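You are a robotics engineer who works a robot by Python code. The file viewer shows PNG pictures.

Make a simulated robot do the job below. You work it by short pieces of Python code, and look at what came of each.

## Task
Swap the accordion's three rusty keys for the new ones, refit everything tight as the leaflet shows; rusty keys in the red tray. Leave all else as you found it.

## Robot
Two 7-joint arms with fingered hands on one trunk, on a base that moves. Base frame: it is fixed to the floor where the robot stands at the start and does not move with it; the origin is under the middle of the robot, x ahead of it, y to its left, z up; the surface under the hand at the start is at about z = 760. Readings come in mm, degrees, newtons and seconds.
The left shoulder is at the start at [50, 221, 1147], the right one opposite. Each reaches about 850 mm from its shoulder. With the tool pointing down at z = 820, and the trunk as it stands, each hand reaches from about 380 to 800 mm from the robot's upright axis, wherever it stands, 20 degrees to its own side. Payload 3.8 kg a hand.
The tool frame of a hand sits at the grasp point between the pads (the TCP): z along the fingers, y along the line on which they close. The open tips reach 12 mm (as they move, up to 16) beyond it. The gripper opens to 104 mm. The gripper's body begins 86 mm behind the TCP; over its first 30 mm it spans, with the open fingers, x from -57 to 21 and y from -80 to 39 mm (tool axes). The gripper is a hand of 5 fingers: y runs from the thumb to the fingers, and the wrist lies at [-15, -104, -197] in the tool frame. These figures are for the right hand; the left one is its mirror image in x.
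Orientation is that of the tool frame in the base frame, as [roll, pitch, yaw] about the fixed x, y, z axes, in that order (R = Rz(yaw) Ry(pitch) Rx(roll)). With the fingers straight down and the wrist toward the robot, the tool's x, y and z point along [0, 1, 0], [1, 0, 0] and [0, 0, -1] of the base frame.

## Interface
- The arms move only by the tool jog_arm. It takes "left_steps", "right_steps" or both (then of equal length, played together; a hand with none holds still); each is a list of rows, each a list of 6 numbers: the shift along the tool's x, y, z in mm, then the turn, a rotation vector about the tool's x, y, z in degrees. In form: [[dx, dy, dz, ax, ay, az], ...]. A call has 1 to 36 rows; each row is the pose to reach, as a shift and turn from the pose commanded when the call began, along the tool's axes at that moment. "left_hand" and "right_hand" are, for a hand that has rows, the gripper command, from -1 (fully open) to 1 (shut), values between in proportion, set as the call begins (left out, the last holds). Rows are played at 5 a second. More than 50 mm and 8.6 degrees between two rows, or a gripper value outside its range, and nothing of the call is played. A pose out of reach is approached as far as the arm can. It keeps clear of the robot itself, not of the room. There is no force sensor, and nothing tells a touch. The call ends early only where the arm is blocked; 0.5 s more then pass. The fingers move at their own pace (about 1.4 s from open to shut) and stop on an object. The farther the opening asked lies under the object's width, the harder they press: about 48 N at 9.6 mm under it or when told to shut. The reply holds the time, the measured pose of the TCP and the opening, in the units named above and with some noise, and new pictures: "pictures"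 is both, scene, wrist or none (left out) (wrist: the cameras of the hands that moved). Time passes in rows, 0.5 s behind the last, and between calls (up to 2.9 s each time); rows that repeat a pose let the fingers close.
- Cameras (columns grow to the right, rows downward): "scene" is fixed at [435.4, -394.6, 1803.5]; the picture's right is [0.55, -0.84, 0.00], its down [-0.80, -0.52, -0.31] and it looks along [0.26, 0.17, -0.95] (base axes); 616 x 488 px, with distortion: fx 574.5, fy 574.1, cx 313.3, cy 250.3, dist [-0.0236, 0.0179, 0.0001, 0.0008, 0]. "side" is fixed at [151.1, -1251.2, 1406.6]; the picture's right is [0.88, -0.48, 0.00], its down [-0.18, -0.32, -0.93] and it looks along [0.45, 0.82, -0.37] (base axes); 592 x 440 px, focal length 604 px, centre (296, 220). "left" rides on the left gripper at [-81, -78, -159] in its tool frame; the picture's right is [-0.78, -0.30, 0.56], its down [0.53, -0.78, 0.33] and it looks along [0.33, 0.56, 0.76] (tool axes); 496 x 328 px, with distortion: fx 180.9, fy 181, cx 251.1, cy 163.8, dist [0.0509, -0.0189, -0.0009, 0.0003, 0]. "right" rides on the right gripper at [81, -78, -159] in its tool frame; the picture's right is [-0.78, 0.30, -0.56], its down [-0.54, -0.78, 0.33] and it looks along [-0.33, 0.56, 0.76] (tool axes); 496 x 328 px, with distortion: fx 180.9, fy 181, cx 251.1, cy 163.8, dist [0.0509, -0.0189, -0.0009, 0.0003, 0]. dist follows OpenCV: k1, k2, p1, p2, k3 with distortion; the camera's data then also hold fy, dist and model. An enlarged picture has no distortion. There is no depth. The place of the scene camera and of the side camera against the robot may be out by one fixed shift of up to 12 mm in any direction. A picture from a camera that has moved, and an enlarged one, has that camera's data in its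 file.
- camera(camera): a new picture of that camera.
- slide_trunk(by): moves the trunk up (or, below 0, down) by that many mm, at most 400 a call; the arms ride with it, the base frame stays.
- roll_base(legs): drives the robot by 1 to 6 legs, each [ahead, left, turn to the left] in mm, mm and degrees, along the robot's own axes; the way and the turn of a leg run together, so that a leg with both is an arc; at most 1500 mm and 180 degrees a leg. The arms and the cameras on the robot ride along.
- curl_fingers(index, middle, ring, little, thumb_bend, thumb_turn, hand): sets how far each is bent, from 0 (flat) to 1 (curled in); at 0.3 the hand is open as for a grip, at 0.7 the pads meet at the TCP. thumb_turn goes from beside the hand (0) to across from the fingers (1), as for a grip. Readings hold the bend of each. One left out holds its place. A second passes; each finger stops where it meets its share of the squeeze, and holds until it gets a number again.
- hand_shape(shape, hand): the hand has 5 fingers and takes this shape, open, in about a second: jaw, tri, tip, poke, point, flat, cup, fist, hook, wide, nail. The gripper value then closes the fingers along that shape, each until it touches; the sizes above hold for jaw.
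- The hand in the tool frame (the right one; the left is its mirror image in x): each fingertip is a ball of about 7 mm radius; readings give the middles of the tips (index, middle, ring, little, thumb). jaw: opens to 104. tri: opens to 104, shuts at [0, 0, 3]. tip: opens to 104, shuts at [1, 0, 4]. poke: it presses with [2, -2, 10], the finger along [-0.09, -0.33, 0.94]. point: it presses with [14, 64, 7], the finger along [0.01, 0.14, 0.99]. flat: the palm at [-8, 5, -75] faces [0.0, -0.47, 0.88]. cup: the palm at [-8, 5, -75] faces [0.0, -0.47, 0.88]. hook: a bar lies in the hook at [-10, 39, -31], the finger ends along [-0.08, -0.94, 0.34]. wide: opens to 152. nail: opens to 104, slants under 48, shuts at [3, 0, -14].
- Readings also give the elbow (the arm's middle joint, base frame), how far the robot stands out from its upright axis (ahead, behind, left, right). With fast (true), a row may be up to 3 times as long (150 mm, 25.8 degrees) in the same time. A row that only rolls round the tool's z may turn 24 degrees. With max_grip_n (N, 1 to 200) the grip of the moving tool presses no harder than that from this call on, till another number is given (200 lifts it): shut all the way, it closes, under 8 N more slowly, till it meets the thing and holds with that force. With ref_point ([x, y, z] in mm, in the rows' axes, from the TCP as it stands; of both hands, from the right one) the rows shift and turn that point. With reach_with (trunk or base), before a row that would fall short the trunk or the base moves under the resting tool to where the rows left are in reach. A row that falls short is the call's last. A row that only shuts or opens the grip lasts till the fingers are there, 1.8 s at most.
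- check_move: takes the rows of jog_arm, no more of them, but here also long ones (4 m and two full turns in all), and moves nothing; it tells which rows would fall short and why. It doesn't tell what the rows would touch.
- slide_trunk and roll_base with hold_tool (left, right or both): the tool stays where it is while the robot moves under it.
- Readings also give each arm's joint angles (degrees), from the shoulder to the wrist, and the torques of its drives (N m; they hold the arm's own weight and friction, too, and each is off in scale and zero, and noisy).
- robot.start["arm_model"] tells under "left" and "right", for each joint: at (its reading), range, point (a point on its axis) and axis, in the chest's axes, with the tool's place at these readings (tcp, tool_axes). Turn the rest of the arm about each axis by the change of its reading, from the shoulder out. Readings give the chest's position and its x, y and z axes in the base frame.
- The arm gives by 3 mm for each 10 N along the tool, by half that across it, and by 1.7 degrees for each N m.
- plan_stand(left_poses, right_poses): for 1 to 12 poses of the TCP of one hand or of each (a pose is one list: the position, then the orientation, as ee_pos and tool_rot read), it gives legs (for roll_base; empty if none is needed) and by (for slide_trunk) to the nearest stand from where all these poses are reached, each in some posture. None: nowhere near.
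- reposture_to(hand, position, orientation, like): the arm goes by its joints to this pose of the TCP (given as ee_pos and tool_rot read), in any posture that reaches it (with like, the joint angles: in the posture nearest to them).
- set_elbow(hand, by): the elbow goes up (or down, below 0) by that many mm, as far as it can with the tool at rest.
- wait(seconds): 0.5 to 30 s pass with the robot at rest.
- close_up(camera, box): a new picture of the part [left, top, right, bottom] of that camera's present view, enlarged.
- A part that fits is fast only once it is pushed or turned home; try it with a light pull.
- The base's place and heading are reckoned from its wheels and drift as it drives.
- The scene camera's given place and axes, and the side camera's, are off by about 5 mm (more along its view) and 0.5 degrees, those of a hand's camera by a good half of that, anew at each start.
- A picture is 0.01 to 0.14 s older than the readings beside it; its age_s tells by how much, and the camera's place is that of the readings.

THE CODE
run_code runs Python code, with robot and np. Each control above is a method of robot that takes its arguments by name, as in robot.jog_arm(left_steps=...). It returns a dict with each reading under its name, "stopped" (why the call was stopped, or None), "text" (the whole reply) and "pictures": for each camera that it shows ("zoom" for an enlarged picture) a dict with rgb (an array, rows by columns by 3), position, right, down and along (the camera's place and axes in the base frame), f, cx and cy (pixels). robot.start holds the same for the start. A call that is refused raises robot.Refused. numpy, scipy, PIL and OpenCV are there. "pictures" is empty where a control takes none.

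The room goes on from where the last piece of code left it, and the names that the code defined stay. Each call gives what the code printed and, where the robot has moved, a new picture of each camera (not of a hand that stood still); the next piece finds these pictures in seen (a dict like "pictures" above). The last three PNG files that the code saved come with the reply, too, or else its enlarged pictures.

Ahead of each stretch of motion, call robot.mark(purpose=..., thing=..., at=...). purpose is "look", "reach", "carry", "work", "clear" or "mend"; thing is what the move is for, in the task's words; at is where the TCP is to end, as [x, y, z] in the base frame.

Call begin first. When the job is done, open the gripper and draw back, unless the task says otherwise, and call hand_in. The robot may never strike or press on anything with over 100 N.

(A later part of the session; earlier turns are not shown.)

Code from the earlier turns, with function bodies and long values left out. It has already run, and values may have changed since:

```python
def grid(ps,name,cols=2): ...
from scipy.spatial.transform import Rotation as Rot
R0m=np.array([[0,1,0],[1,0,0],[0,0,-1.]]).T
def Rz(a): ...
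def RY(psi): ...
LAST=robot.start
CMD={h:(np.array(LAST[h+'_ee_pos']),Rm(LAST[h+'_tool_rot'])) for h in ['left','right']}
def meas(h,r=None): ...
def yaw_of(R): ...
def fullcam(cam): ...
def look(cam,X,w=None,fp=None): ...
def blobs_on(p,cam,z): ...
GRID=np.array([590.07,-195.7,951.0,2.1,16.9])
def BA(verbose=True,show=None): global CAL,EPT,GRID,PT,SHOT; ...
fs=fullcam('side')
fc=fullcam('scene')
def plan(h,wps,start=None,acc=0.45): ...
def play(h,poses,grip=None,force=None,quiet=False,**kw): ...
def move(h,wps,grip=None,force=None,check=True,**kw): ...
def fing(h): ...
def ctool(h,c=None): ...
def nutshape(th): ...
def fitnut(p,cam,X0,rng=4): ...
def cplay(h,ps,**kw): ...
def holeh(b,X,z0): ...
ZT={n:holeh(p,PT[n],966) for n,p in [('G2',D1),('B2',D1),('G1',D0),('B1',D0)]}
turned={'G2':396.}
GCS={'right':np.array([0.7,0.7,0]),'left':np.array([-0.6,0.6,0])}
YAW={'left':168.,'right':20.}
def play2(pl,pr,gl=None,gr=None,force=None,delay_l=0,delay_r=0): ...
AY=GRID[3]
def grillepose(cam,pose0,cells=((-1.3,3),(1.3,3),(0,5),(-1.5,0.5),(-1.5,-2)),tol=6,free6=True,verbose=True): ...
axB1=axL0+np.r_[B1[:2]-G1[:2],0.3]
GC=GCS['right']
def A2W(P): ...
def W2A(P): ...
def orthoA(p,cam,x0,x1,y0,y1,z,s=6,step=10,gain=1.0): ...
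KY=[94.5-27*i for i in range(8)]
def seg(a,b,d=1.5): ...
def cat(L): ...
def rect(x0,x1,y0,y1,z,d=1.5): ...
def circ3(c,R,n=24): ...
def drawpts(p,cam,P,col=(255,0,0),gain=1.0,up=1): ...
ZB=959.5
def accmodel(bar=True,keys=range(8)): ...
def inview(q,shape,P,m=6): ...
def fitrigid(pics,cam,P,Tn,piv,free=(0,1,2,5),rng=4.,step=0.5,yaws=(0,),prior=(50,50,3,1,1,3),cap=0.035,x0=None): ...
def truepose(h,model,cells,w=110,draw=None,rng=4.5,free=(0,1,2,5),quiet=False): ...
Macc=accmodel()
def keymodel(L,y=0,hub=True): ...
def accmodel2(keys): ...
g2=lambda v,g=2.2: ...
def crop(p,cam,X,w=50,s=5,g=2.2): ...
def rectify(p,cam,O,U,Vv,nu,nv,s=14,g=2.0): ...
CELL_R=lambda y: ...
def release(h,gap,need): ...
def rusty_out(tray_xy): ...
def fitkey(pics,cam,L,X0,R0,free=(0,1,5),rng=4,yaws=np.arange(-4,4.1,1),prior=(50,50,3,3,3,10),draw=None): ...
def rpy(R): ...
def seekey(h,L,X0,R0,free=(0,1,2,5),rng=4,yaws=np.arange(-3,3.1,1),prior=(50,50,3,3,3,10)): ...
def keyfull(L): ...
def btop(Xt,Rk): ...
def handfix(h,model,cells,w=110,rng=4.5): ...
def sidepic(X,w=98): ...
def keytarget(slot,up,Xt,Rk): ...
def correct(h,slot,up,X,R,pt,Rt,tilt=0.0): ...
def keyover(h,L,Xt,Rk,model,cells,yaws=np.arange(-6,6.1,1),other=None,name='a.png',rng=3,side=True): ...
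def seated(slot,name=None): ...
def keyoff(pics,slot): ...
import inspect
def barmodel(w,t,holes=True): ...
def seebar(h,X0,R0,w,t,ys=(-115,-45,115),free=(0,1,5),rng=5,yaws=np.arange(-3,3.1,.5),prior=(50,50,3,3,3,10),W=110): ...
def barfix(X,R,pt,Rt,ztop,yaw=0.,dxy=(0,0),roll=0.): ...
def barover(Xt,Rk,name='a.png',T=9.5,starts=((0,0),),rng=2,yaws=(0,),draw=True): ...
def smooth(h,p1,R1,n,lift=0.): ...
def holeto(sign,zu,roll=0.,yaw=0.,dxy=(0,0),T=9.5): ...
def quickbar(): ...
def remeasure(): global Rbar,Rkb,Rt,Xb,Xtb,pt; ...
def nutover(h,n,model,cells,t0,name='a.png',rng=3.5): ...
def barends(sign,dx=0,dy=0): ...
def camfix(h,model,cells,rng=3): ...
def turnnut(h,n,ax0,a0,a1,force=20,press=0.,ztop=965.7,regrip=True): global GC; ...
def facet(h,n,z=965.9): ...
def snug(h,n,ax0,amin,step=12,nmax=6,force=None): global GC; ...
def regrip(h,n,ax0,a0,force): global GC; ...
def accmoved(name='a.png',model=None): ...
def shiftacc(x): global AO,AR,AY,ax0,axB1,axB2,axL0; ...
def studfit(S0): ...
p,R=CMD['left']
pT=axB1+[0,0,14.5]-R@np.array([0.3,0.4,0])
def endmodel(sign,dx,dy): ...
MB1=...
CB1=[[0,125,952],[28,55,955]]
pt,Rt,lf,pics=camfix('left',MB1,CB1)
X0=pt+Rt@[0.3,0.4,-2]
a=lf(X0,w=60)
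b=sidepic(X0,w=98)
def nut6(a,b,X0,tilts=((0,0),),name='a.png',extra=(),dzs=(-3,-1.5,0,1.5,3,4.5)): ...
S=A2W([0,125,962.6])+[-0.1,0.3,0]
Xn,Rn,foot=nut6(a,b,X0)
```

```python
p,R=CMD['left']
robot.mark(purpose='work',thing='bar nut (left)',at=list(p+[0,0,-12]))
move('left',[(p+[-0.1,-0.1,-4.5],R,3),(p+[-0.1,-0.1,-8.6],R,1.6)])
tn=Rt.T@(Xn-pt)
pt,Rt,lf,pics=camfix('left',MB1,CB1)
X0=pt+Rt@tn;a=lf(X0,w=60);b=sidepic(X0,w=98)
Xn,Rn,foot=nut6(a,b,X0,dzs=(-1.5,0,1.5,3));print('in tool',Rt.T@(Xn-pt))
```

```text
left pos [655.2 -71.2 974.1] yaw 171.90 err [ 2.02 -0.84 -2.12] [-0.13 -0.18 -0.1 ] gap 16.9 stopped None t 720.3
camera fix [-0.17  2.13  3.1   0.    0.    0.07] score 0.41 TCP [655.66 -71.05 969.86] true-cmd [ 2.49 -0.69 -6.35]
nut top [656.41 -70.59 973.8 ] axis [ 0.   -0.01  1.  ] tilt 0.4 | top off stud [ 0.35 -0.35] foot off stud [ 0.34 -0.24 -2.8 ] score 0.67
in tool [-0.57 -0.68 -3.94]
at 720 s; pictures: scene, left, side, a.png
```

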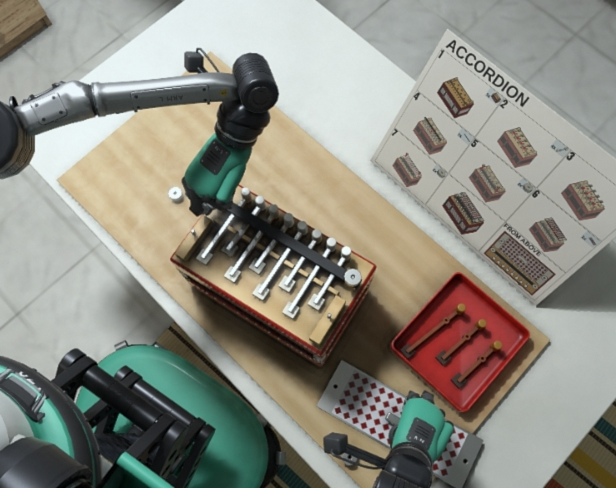

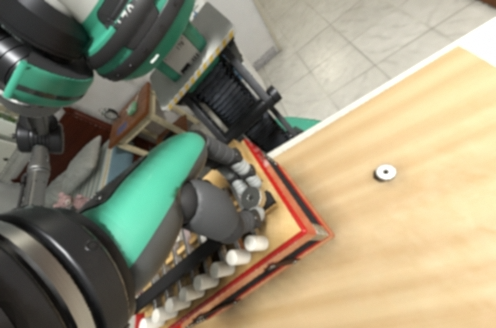

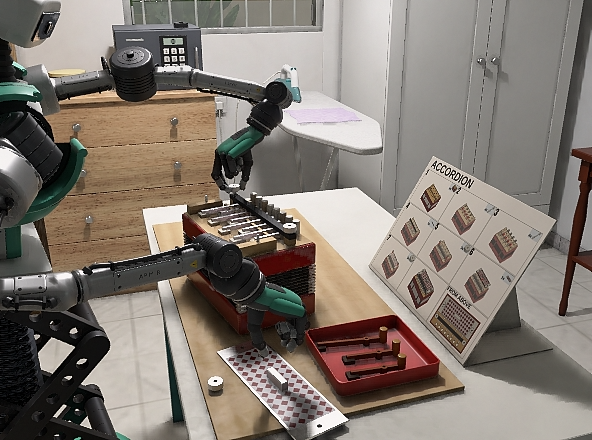

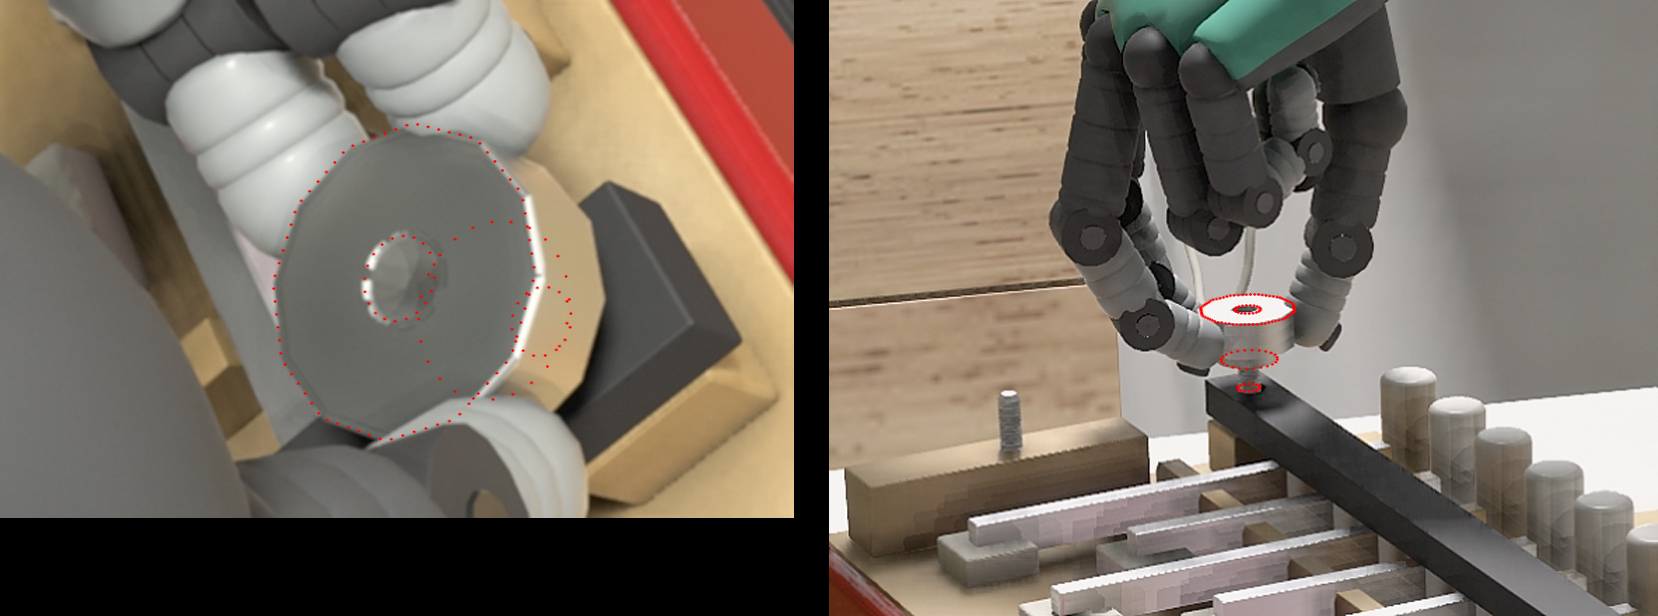

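```python
p,R=CMD['left']
robot.mark(purpose='work',thing='bar nut (left)',at=list(axB1))
move('left',[(p+[0,0,-3.6],R,2)])
YAW['left']=172;turned['B1']=1490
def rise(n):
    z=holeh(look('side',PT[n],fp=fs),PT[n],966+max(0,turned[n])/360);return None if z is None else round(z-ZT[n],2)
print('rise',rise('B1'))
out=[]
for k in range(3):
    o=turnnut('left','B1',axB1,207,-51,force=16,press=1.0 if k==0 else 0);print('   after: rise',rise('B1'));out+=[o[0],o[2]]
grid(out,'a.png',2)
```

```text
left pos [655.4 -71.6 970.7] yaw 171.90 err [ 2.22 -1.24 -1.92] [-0.13 -0.18 -0.1 ] gap 16.9 stopped None t 721.0
rise 4.14
nut [655.27 -72.48 969.84] facet 26.6 score 0.56 in tool [ 1.9   0.31 -1.07]
nut [656.52 -71.5  969.84] facet 27.4 score 0.47 in tool [1.45 1.33 0.78]
   before: rise 3.92 expected 4.14
nut [654.26 -70.03 969.12] facet 4.0 score 0.42 in tool [ 0.5   0.59 -1.1 ]
B1 turned 1232 facet lag -5.4 gap 17.5 t 733.8
   after: rise 3.18
nut [654.86 -71.08 969.12] facet 4.5 score 0.54 in tool [-1.13  2.22 -0.92]
nut [656.5  -70.73 969.12] facet 5.0 score 0.46 in tool [ 0.83  1.54 -0.68]
   before: rise 3.22 expected 3.42
nut [655.11 -70.74 968.41] facet 23.4 score 0.39 in tool [-0.43  1.32 -0.21]
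B1 turned 974 facet lag 6.4 gap 16.8 t 750.7
   after: rise 2.54
nut [655.1  -71.19 968.41] facet 18.8 score 0.54 in tool [-0.83  1.5  -0.03]
nut [656.35 -69.36 968.41] facet 20.0 score 0.51 in tool [-0.03 -0.16 -1.18]
   before: rise 2.54 expected 2.71
nut [655.88 -69.62 967.69] facet 29.8 score 0.35 in tool [ 0.26  0.57 -0.24]
B1 turned 716 facet lag -2.2 gap 15.6 t 766.0
   after: rise 1.83
at 766 s; pictures: scene, left, side, a.png
```

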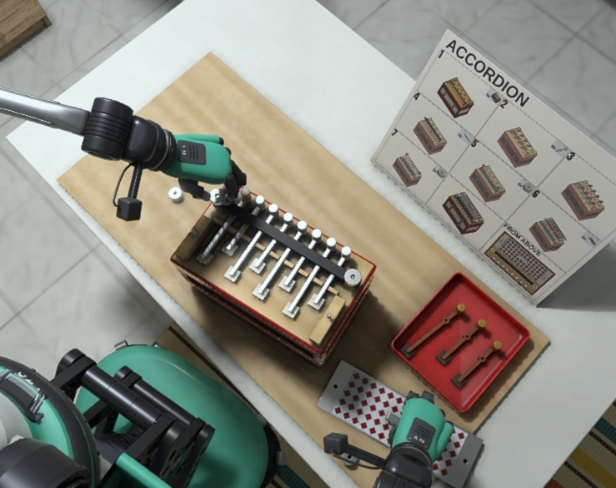

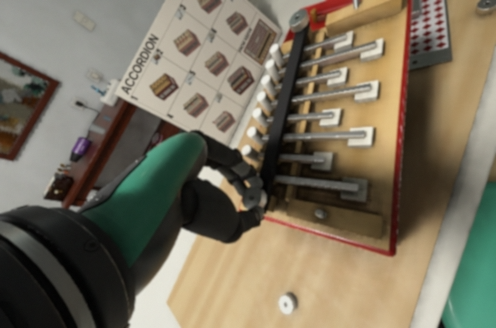

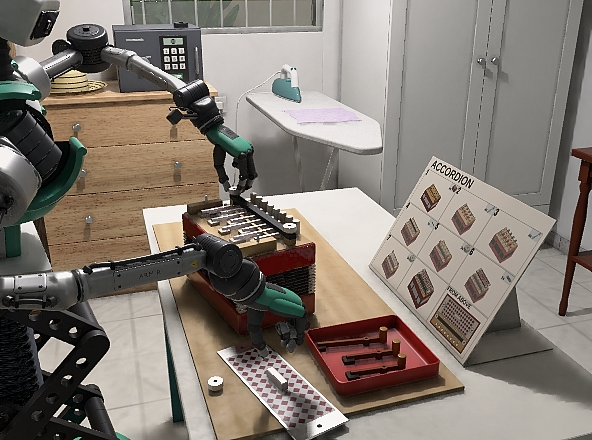

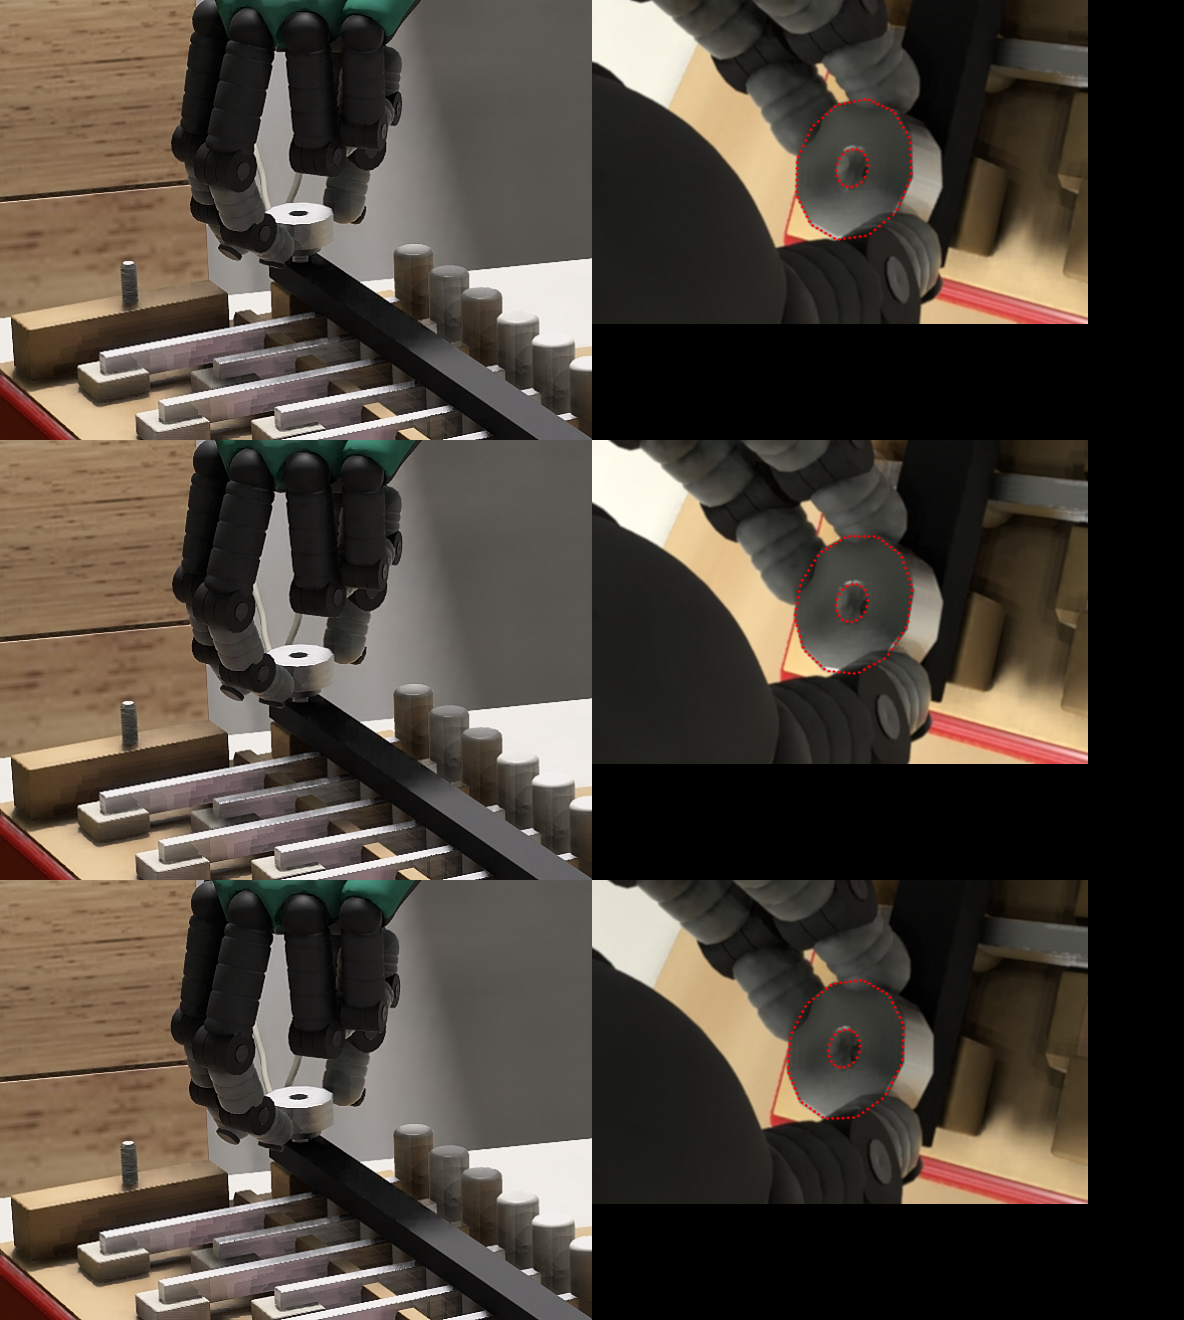

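```python
out=[]
for k in range(2):
    o=turnnut('left','B1',axB1,207,-51,force=16);print('   after: rise',rise('B1'))
o=turnnut('left','B1',axB1,207,40,force=20);print('   after: rise',rise('B1'))
def snug(h,n,ax0,amin,step=10,nmax=6,maxlag=15,th_ref=None):
    """short steps until the nut stays behind the fingers by maxlag degrees"""
    global GC
    GC=GCS[h];th0,s,im,t0=facet(h,n);ims=[im];lag=0;best=0
    print('start: facet %.1f'%th0,'in tool',t0,'tau',LAST[h+'_joint torques'][4:])
    for k in range(nmax):
        a0=YAW[h];a1=max(amin,a0-step)
        if a0-a1<4: break
        cplay(h,[(ax0-RY(a)@GC,RY(a)) for a in np.linspace(a0,a1,3)[1:]],quiet=True);YAW[h]=a1
        th,s,im,t=facet(h,n);d=(th0-th+8)%30-8;th0=th;ims.append(im);turned[n]-=d;lag+=(a0-a1)-d;best=min(best,lag)
        T_=np.array(LAST[h+'_fingertips'])
        print('psi %.0f'%a1,'followed %.1f lag %.1f'%(d,lag),'facet %.1f score %.2f'%(th,s),'in tool',t[:2],'yaw err %.2f'%(((yaw_of(meas(h)[1])-a1+180)%360)-180),'tau',LAST[h+'_joint torques'][4:],'thumb',T_[4],'rise',rise(n))
        if lag>=maxlag or s<0.28 or abs(t[0]-GC[0])>2.8: break
    return ims
ims=snug('left','B1',axB1,-51,nmax=7,maxlag=12)
grid(ims,'a.png',4)
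```

```text
nut [655.87 -70.12 967.69] facet 29.9 score 0.53 in tool [-0.87  1.   -0.07]
nut [655.8  -69.68 967.69] facet 0.4 score 0.46 in tool [ 0.76  1.43 -0.56]
   before: rise 1.81 expected 1.99
nut [654.77 -69.85 966.97] facet 6.8 score 0.37 in tool [ 0.66  1.21 -0.73]
B1 turned 458 facet lag -5.6 gap 17.6 t 781.4
   after: rise 1.14
nut [654.26 -70.26 966.97] facet 15.0 score 0.54 in tool [-1.38  1.97 -0.76]
nut [655.71 -71.37 966.97] facet 15.1 score 0.48 in tool [ 0.19  1.43 -1.46]
   before: rise 1.12 expected 1.27
nut [654.15 -70.06 966.26] facet 29.3 score 0.38 in tool [-1.14  0.82 -0.32]
B1 turned 200 facet lag 2.3 gap 17.7 t 797.9
   after: rise 0.38
nut [655.65 -70.09 966.26] facet 2.9 score 0.55 in tool [-1.71  1.67 -0.75]
nut [656.05 -70.41 966.26] facet 2.7 score 0.48 in tool [1.21 0.59 0.57]
   before: rise 0.38 expected 0.56
nut [654.64 -71.21 965.79] facet 12.8 score 0.53 in tool [0.48 0.8  0.45]
B1 turned 33 facet lag -2.8 gap 15.4 t 811.2
   after: rise None
start: facet 18.6 in tool [0.54 0.67 0.34] tau [0.09, 1.5, -0.26]
psi 30 followed 12.0 lag -2.0 facet 6.5 score 0.47 in tool [0.07 0.42] yaw err -0.20 tau [0.12, 1.52, -0.38] thumb [  0.4 -15.9   2.9] rise -0.05
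psi 20 followed 6.3 lag 1.7 facet 0.2 score 0.50 in tool [0.42 0.49] yaw err -0.20 tau [-0.33, 1.08, -0.3] thumb [  0.4 -16.3   2.6] rise -0.04
psi 10 followed 7.3 lag 4.4 facet 22.9 score 0.51 in tool [0.26 0.42] yaw err 0.10 tau [-0.33, 0.86, -0.27] thumb [  0.4 -16.3   2.6] rise -0.05
psi 0 followed 12.3 lag 2.0 facet 10.6 score 0.44 in tool [-0.32  1.08] yaw err -0.10 tau [-0.42, 0.65, -0.31] thumb [ -1.1 -16.3   2.2] rise -0.1
psi -10 followed 10.9 lag 1.1 facet 29.7 score 0.40 in tool [-0.85  1.76] yaw err -0.20 tau [-0.17, 0.55, -0.37] thumb [ -1.1 -16.3   2.2] rise -0.13
psi -20 followed 5.3 lag 5.8 facet 24.4 score 0.38 in tool [-1.2   0.06] yaw err -0.10 tau [-0.16, 0.32, -0.39] thumb [ -1.5 -16.    2.7] rise -0.13
psi -30 followed 4.0 lag 11.8 facet 20.4 score 0.35 in tool [-0.98  0.83] yaw err 0.30 tau [-0.06, 0.3, -0.42] thumb [ -2.4 -17.3   3.1] rise -0.14
at 816 s; pictures: scene, left, side, a.png
```

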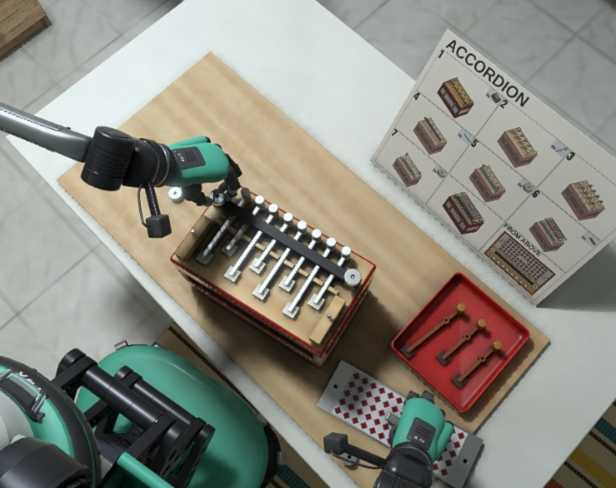

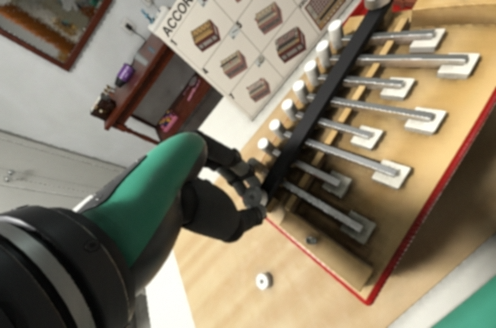

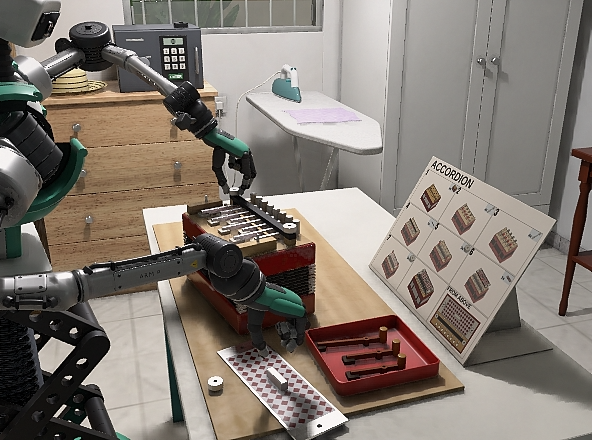

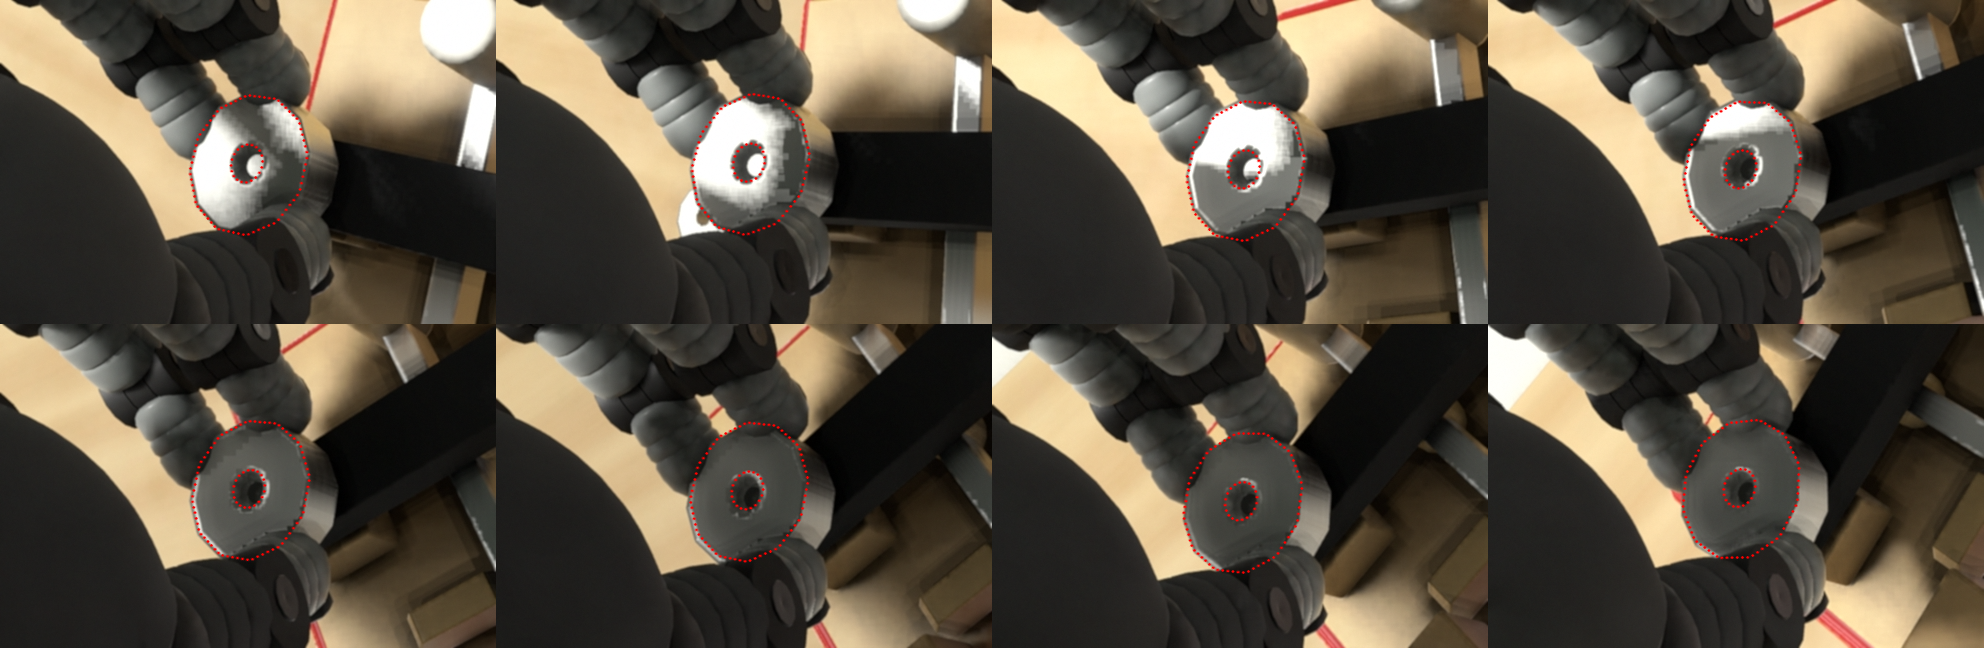

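```python
ims=snug('left','B1',axB1,-51,step=8,nmax=1,maxlag=6)
grid(ims,'a.png',4);fing('left')
```

```text
start: facet 20.4 in tool [-0.99  0.84 -0.2 ] tau [-0.06, 0.3, -0.42]
psi -38 followed -1.9 lag 9.9 facet 22.3 score 0.38 in tool [0.57 0.6 ] yaw err -0.00 tau [-0.39, 0.26, -0.46] thumb [ -1.9 -16.5   2.7] rise -0.14
left tri tips [[-9.2, 14.1, 3.8], [9.4, 15.6, 4.3], [25.5, -3.8, -65.4], [37.1, -4.9, -71.2], [-1.9, -16.5, 2.7]] bend [0.64, 0.64, 1.0, 1.0, 0.63, 1.0] elbow [467.8, 297.4, 1247.2] q [119.9, 35.5, -114.8, 113.1, -104.6, 44.4, -131.2] tau [12.25, 1.02, 6.43, -2.85, -0.39, 0.26, -0.46]
at 817 s; pictures: scene, left, side, a.png
```

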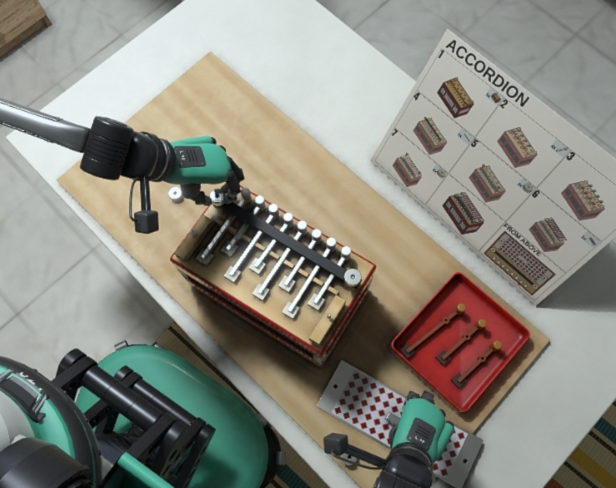

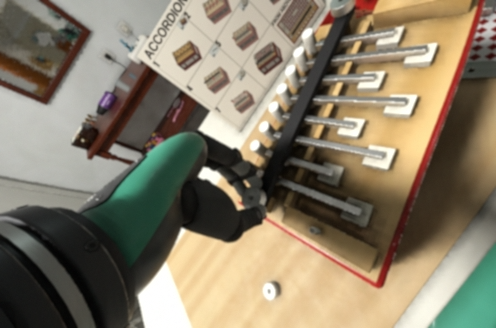

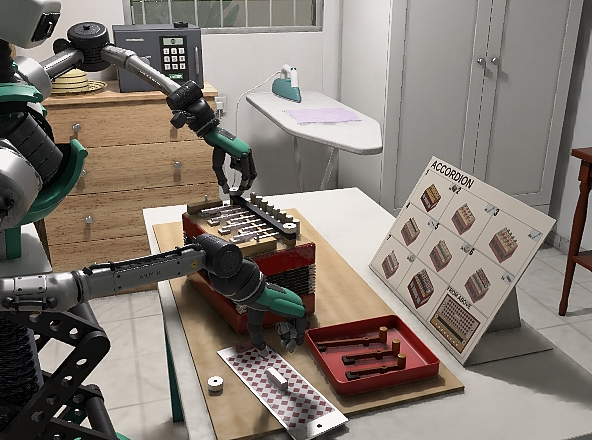

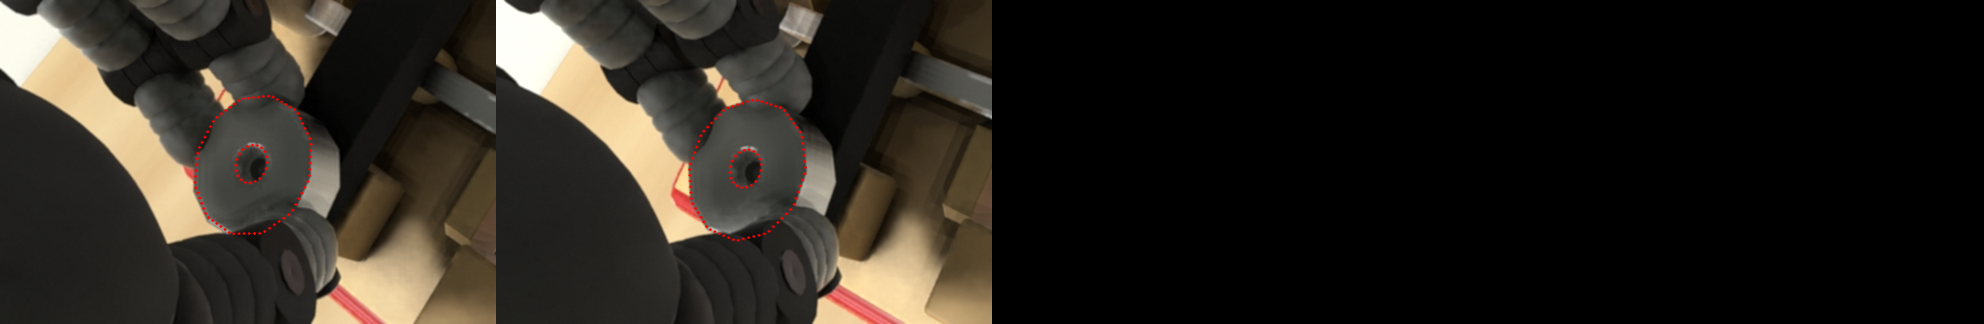

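```python
release('left',36,46)
p,R=CMD['left'];hl=np.array([662.,74.5,822.])
robot.mark(purpose='clear',thing='bar nut (left)',at=list(hl))
move('left',[(p+[0,0,28],R,14),(np.array([660,10,1008.]),RY(0),40,8.2),(np.array([664,95,975.]),RY(35),36,8.2),(np.array([663,90,890.]),RY(75),30,8.2),(hl,RY(100),24,8.2)])
print('rise B1',rise('B1'),'B2',rise('B2'))
XG,RG=grillepose('right',(np.array([531,-507,772.5]),Rz(3)),cells=((-1.3,3),(1.3,3),(0,5),(-1.5,0.5),(-1.5,-2),(-1.5,-4.5)))
c=fullcam('right');pt,Rt=ctool('right',c);print('in tool',Rt.T@(XG-pt),rpy(R0m@Rt.T@RG))
a=look('right',XG+[0,0,8],fp=c,w=100);xa=accmoved('b.png',accmodel(False))
grid([drawpts(a,'right',XG+rect(-5,5,-25,25,18)[0]@RG.T,gain=1.2,up=1.5)],'a.png',1)
```

```text
released: tips apart 50.7 t 818.6
left pos [665.1  75.  820.5] yaw 100.30 err [ 3.1  0.5 -1.5] [ 0.13 -0.18  0.3 ] gap 36.0 stopped None t 823.1
rise B1 None B2 -0.15
right grille 71 pts centre [ 534.49 -507.31  771.61] rpy [-0.27  0.26  3.66] sd [0.03 0.02 0.07 0.07 0.12 0.02] rms px 0.34
in tool [ 0.15  1.21 72.02] [0.03 0.28 0.7 ]
accordion shift [0.14 0.24] yaw 0.10 score 0.83
at 823 s; pictures: scene, left, side, b.png, a.png
```

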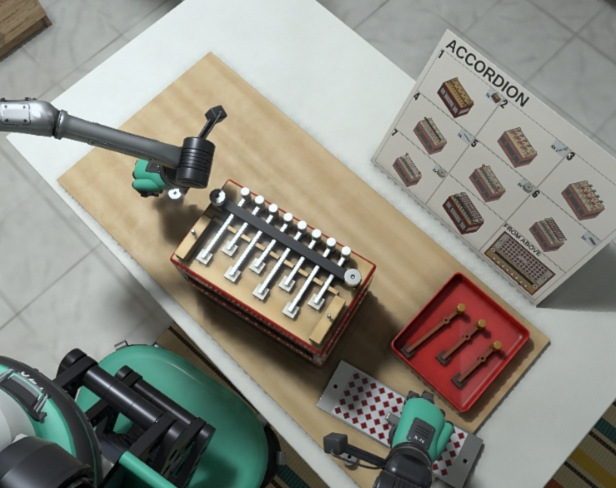

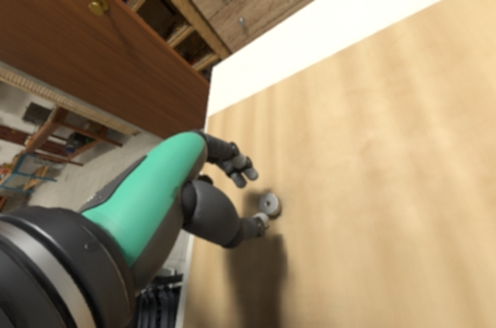

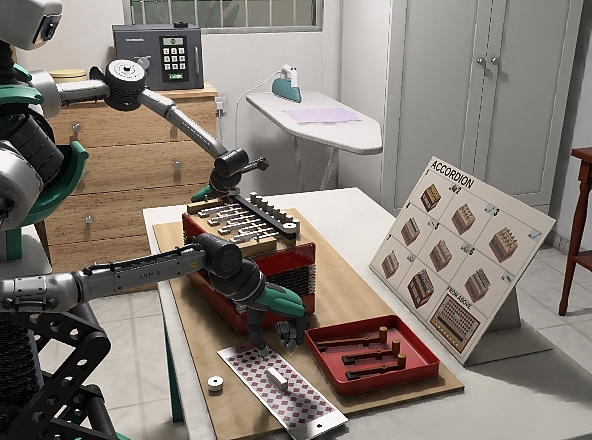

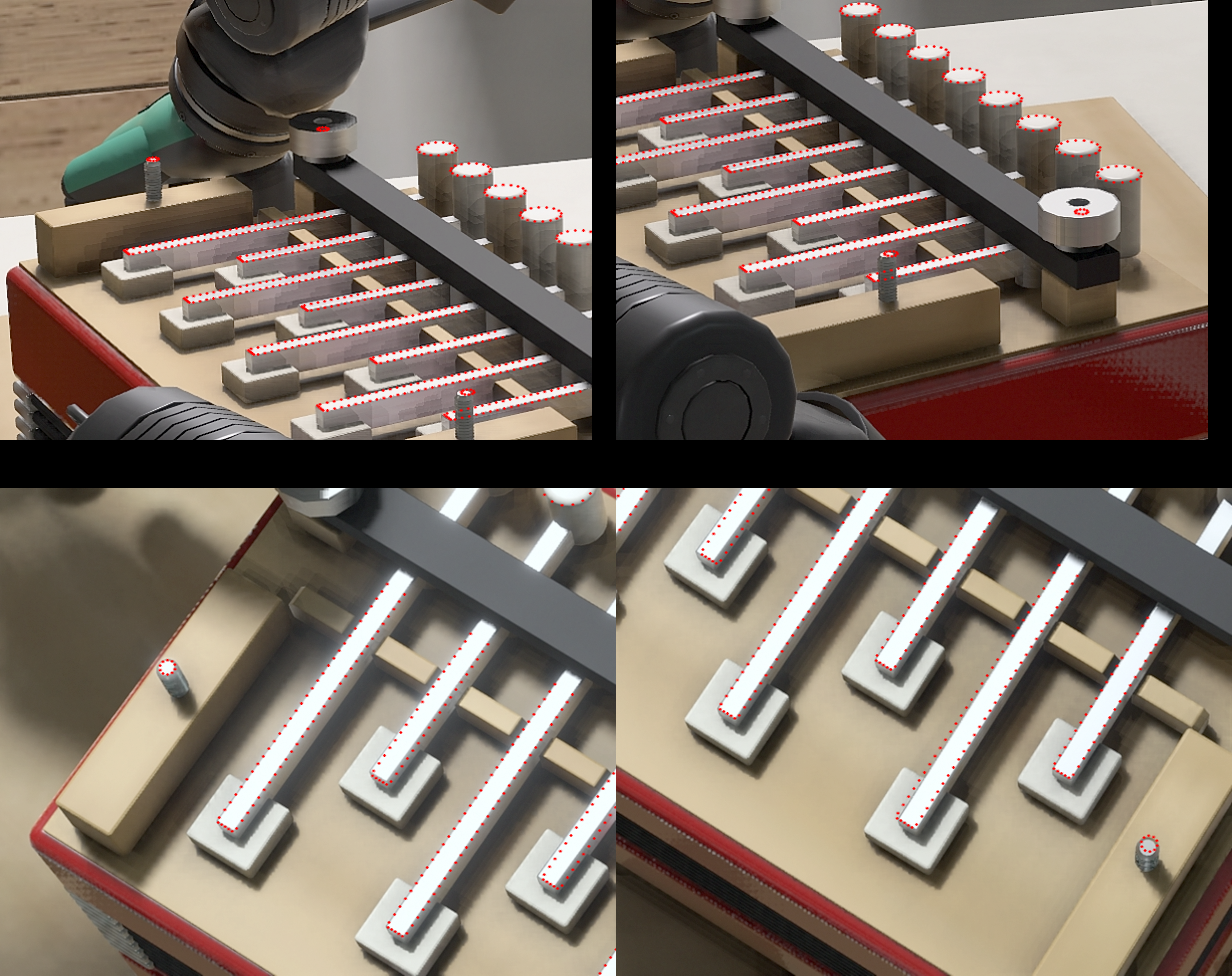

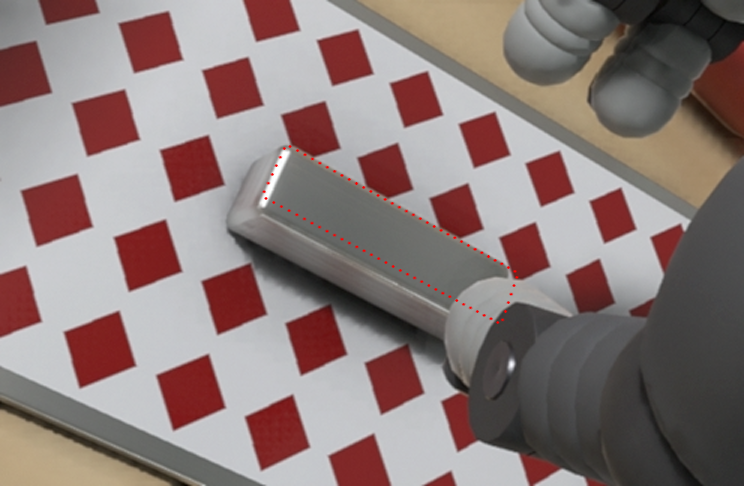

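```python
p,R=CMD['right'];Xg_t=Rt.T@(XG-pt);R2=Rz(0.7)@R;tg_=p+R@(Xg_t-np.array([0.2,-0.3,14.3]))
robot.mark(purpose='reach',thing='grille',at=list(tg_))
pr=plan('right',[(tg_+[0,0,14],R2,20),(tg_,R2,6)]);pl=plan('left',[(np.array([662.,74.5,824.]),RY(172),20,8.2)])
play2(pl,pr)
XG,RG=grillepose('right',(XG,RG),cells=((-1.3,3),(1.3,3),(0,5),(-1.5,0.5),(-1.5,-2)))
pt,Rt=ctool('right');Xg_t=Rt.T@(XG-pt);print('in tool',Xg_t)
assert abs(Xg_t[1])<3 and 12<Xg_t[2]<17
play('right',[CMD['right']],grip=1.0,force=13);fing('right')
robot.mark(purpose='carry',thing='grille',at=list(tg_+[0,0,40]))
move('right',[(tg_+[0,0,8],R2,5),(tg_+[0,0,40],R2,14)])
pt,Rt=ctool('right');XG,RG=grillepose('right',(pt+Rt@Xg_t,RG),cells=((-1.3,3),(1.3,3),(0,5),(-1.5,0.5),(-1.5,-2)))
Xg_t=Rt.T@(XG-pt);Rg_t=Rt.T@RG;print('in tool',Xg_t,rpy(R0m@Rg_t));fing('right')
```

```text
left pos [664.7  73.8 821.7] yaw 172.20 err [ 2.7 -0.7 -2.3] [-0.11 -0.09  0.2 ] gap 36.0 stopped None t 825.6
right pos [ 533.5 -505.9  785.8] yaw 3.50 err [ 2.99 -0.93 -1.48] [-0.2  -0.01 -0.2 ] gap 30.3 stopped None t 825.6
right grille 40 pts centre [ 533.18 -506.13  772.02] rpy [-0.24  0.18  3.62] sd [0.04 0.02 0.07 0.06 0.1  0.03] rms px 0.27
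in tool [-0.4  -0.73 14.79]
right pos [ 533.6 -506.   785.7] yaw 3.50 err [ 3.09 -1.03 -1.58] [-0.2  -0.01 -0.2 ] gap 9.0 stopped None t 827.5
right tri tips [[9.1, 10.2, 4.2], [-8.4, 10.5, 3.7], [-25.2, -6.8, -62.0], [-36.3, -6.5, -66.6], [-0.2, -13.9, 3.0]] bend [0.68, 0.68, 0.99, 1.0, 0.65, 1.0] elbow [147.6, -569.8, 1116.9] q [111.3, 112.1, -133.3, 119.8, 57.1, -31.7, 18.6] tau [2.14, -2.92, 6.19, 2.07, -0.22, 0.49, 0.05]
right pos [ 532.1 -507.1  826.8] yaw 3.50 err [ 1.59 -2.13 -0.48] [-0.3  -0.02 -0.2 ] gap 8.9 stopped None t 828.9
right grille 44 pts centre [ 532.96 -508.18  810.53] rpy [0.18 0.45 4.65] sd [0.03 0.02 0.06 0.06 0.1  0.03] rms px 0.28
in tool [-0.15 -2.12 14.83] [0.51 0.45 1.12]
right tri tips [[9.1, 8.2, 3.7], [-8.4, 10.5, 3.7], [-24.6, -4.9, -64.7], [-35.8, -6.4, -70.0], [-0.2, -13.9, 3.0]] bend [0.68, 0.68, 1.0, 1.0, 0.65, 1.0] elbow [137.1, -572.7, 1131.1] q [105.5, 114.1, -122.4, 123.6, 62.8, -36.1, 15.8] tau [1.98, -1.98, 7.17, 1.61, -0.07, 0.9, 0.01]
at 829 s; pictures: scene, right, left, side, 2058_zoom.png, 2059_zoom.png, 2060_zoom.png
```

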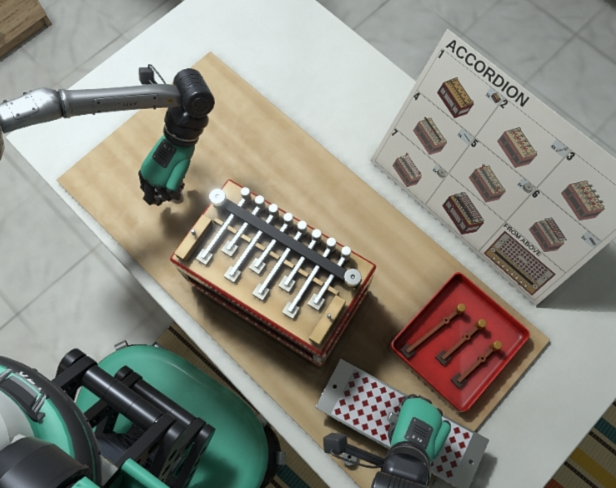

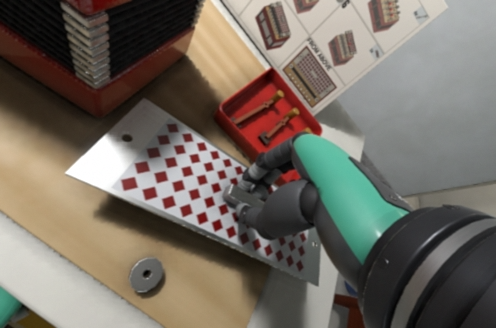

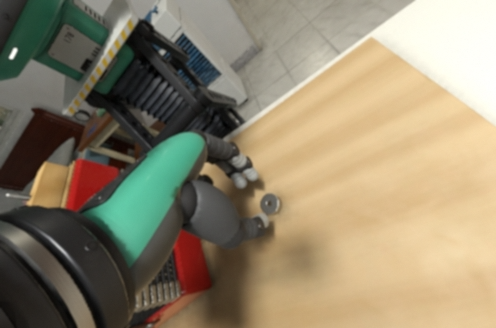

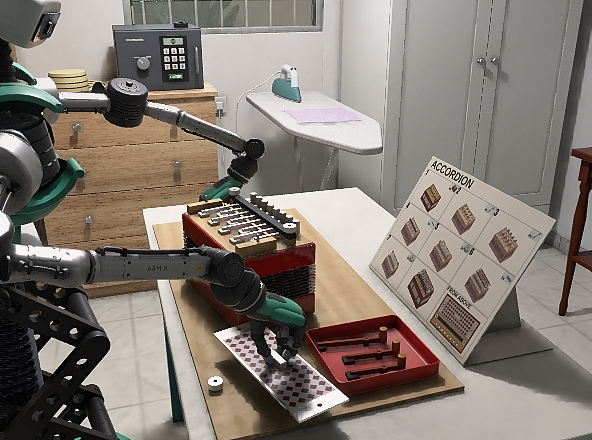

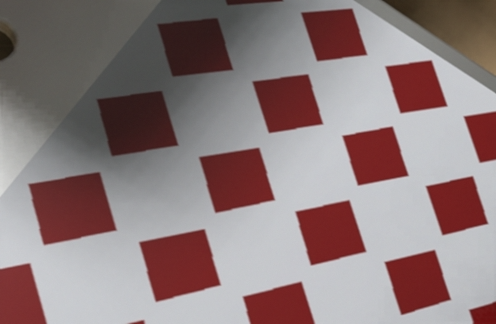

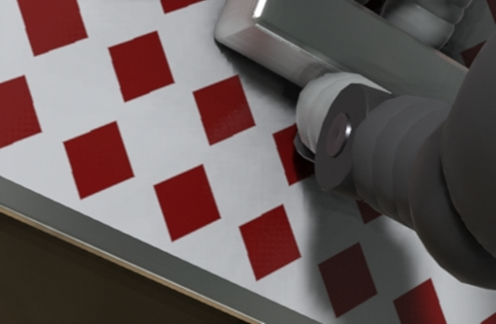

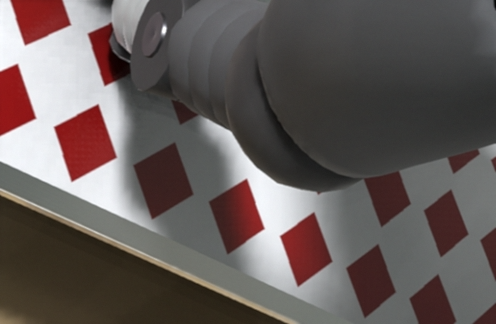

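```python
p,R=CMD['right'];RT=RY(AY-1.1);pT=A2W([-68,0,974.5])-RT@Xg_t-np.array([3.8,-0.5,-2.5]);print(pT)
robot.mark(purpose='carry',thing='grille',at=list(pT))
move('right',[(np.array([532,-513,900.]),R,30),(np.array([545,-500,1003.]),R,36),(np.array([592,-400,1014.]),RT,36),(np.array([603,-280,1014.]),RT,36),(pT+[2,-14,18],RT,30),(pT+[0,0,8],RT,14),(pT,RT,8)])
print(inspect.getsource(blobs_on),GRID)
c=fullcam('right');pt,Rt=ctool('right',c)
XG,RG=grillepose('right',(pt+Rt@Xg_t,Rt@Rg_t),cells=((-1.3,3),(1.3,3),(0,5),(-1.5,0.5),(-1.5,-2)))
Xg_t=Rt.T@(XG-pt);Rg_t=Rt.T@RG;print('in tool',Xg_t,rpy(R0m@Rg_t))
Xs,Rs=grillepose('scene',(XG+[1,1,-1],RG),cells=((0,4.5),(0,2)),free6=False)
hole=lambda X,R:np.concatenate([X+circ3([0,s*125,0],3.9,16)[0]@R.T for s in(1,-1)])
edge=lambda X,R:X+rect(-45.5,45.5,-137.5,137.5,0,4)[0]@R.T
ims=[]
for cam,X in(('right',XG+RG@[0,115,0]),('scene',XG+RG@[0,115,0]),('side',XG+RG@[0,115,0]),('side',XG+RG@[0,-115,0])):
    q=look(cam,X,fp={'right':c,'scene':fc,'side':fs}[cam]);ims.append(drawpts(q,cam,np.r_[hole(XG,RG),edge(XG,RG),A2W(Macc[0][-40:])],gain=1.2,up=1.2))
grid(ims,'a.png',2)
```

```text
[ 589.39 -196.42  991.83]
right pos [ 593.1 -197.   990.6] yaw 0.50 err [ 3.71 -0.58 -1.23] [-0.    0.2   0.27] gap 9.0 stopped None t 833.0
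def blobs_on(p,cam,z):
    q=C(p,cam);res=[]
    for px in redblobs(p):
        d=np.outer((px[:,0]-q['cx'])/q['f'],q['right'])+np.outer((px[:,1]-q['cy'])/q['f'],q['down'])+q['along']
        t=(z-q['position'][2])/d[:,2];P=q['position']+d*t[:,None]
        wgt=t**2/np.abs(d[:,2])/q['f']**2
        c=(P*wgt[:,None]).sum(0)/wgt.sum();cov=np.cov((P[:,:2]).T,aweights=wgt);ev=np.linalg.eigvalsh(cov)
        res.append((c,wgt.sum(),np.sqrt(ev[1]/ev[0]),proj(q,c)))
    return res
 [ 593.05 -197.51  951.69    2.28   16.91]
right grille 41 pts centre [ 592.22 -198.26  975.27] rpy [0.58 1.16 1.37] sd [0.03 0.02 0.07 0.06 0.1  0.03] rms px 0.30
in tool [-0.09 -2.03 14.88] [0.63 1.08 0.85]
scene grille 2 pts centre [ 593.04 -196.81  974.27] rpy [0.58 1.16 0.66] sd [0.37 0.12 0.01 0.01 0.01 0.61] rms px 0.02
at 833 s; pictures: scene, right, side, a.png
```

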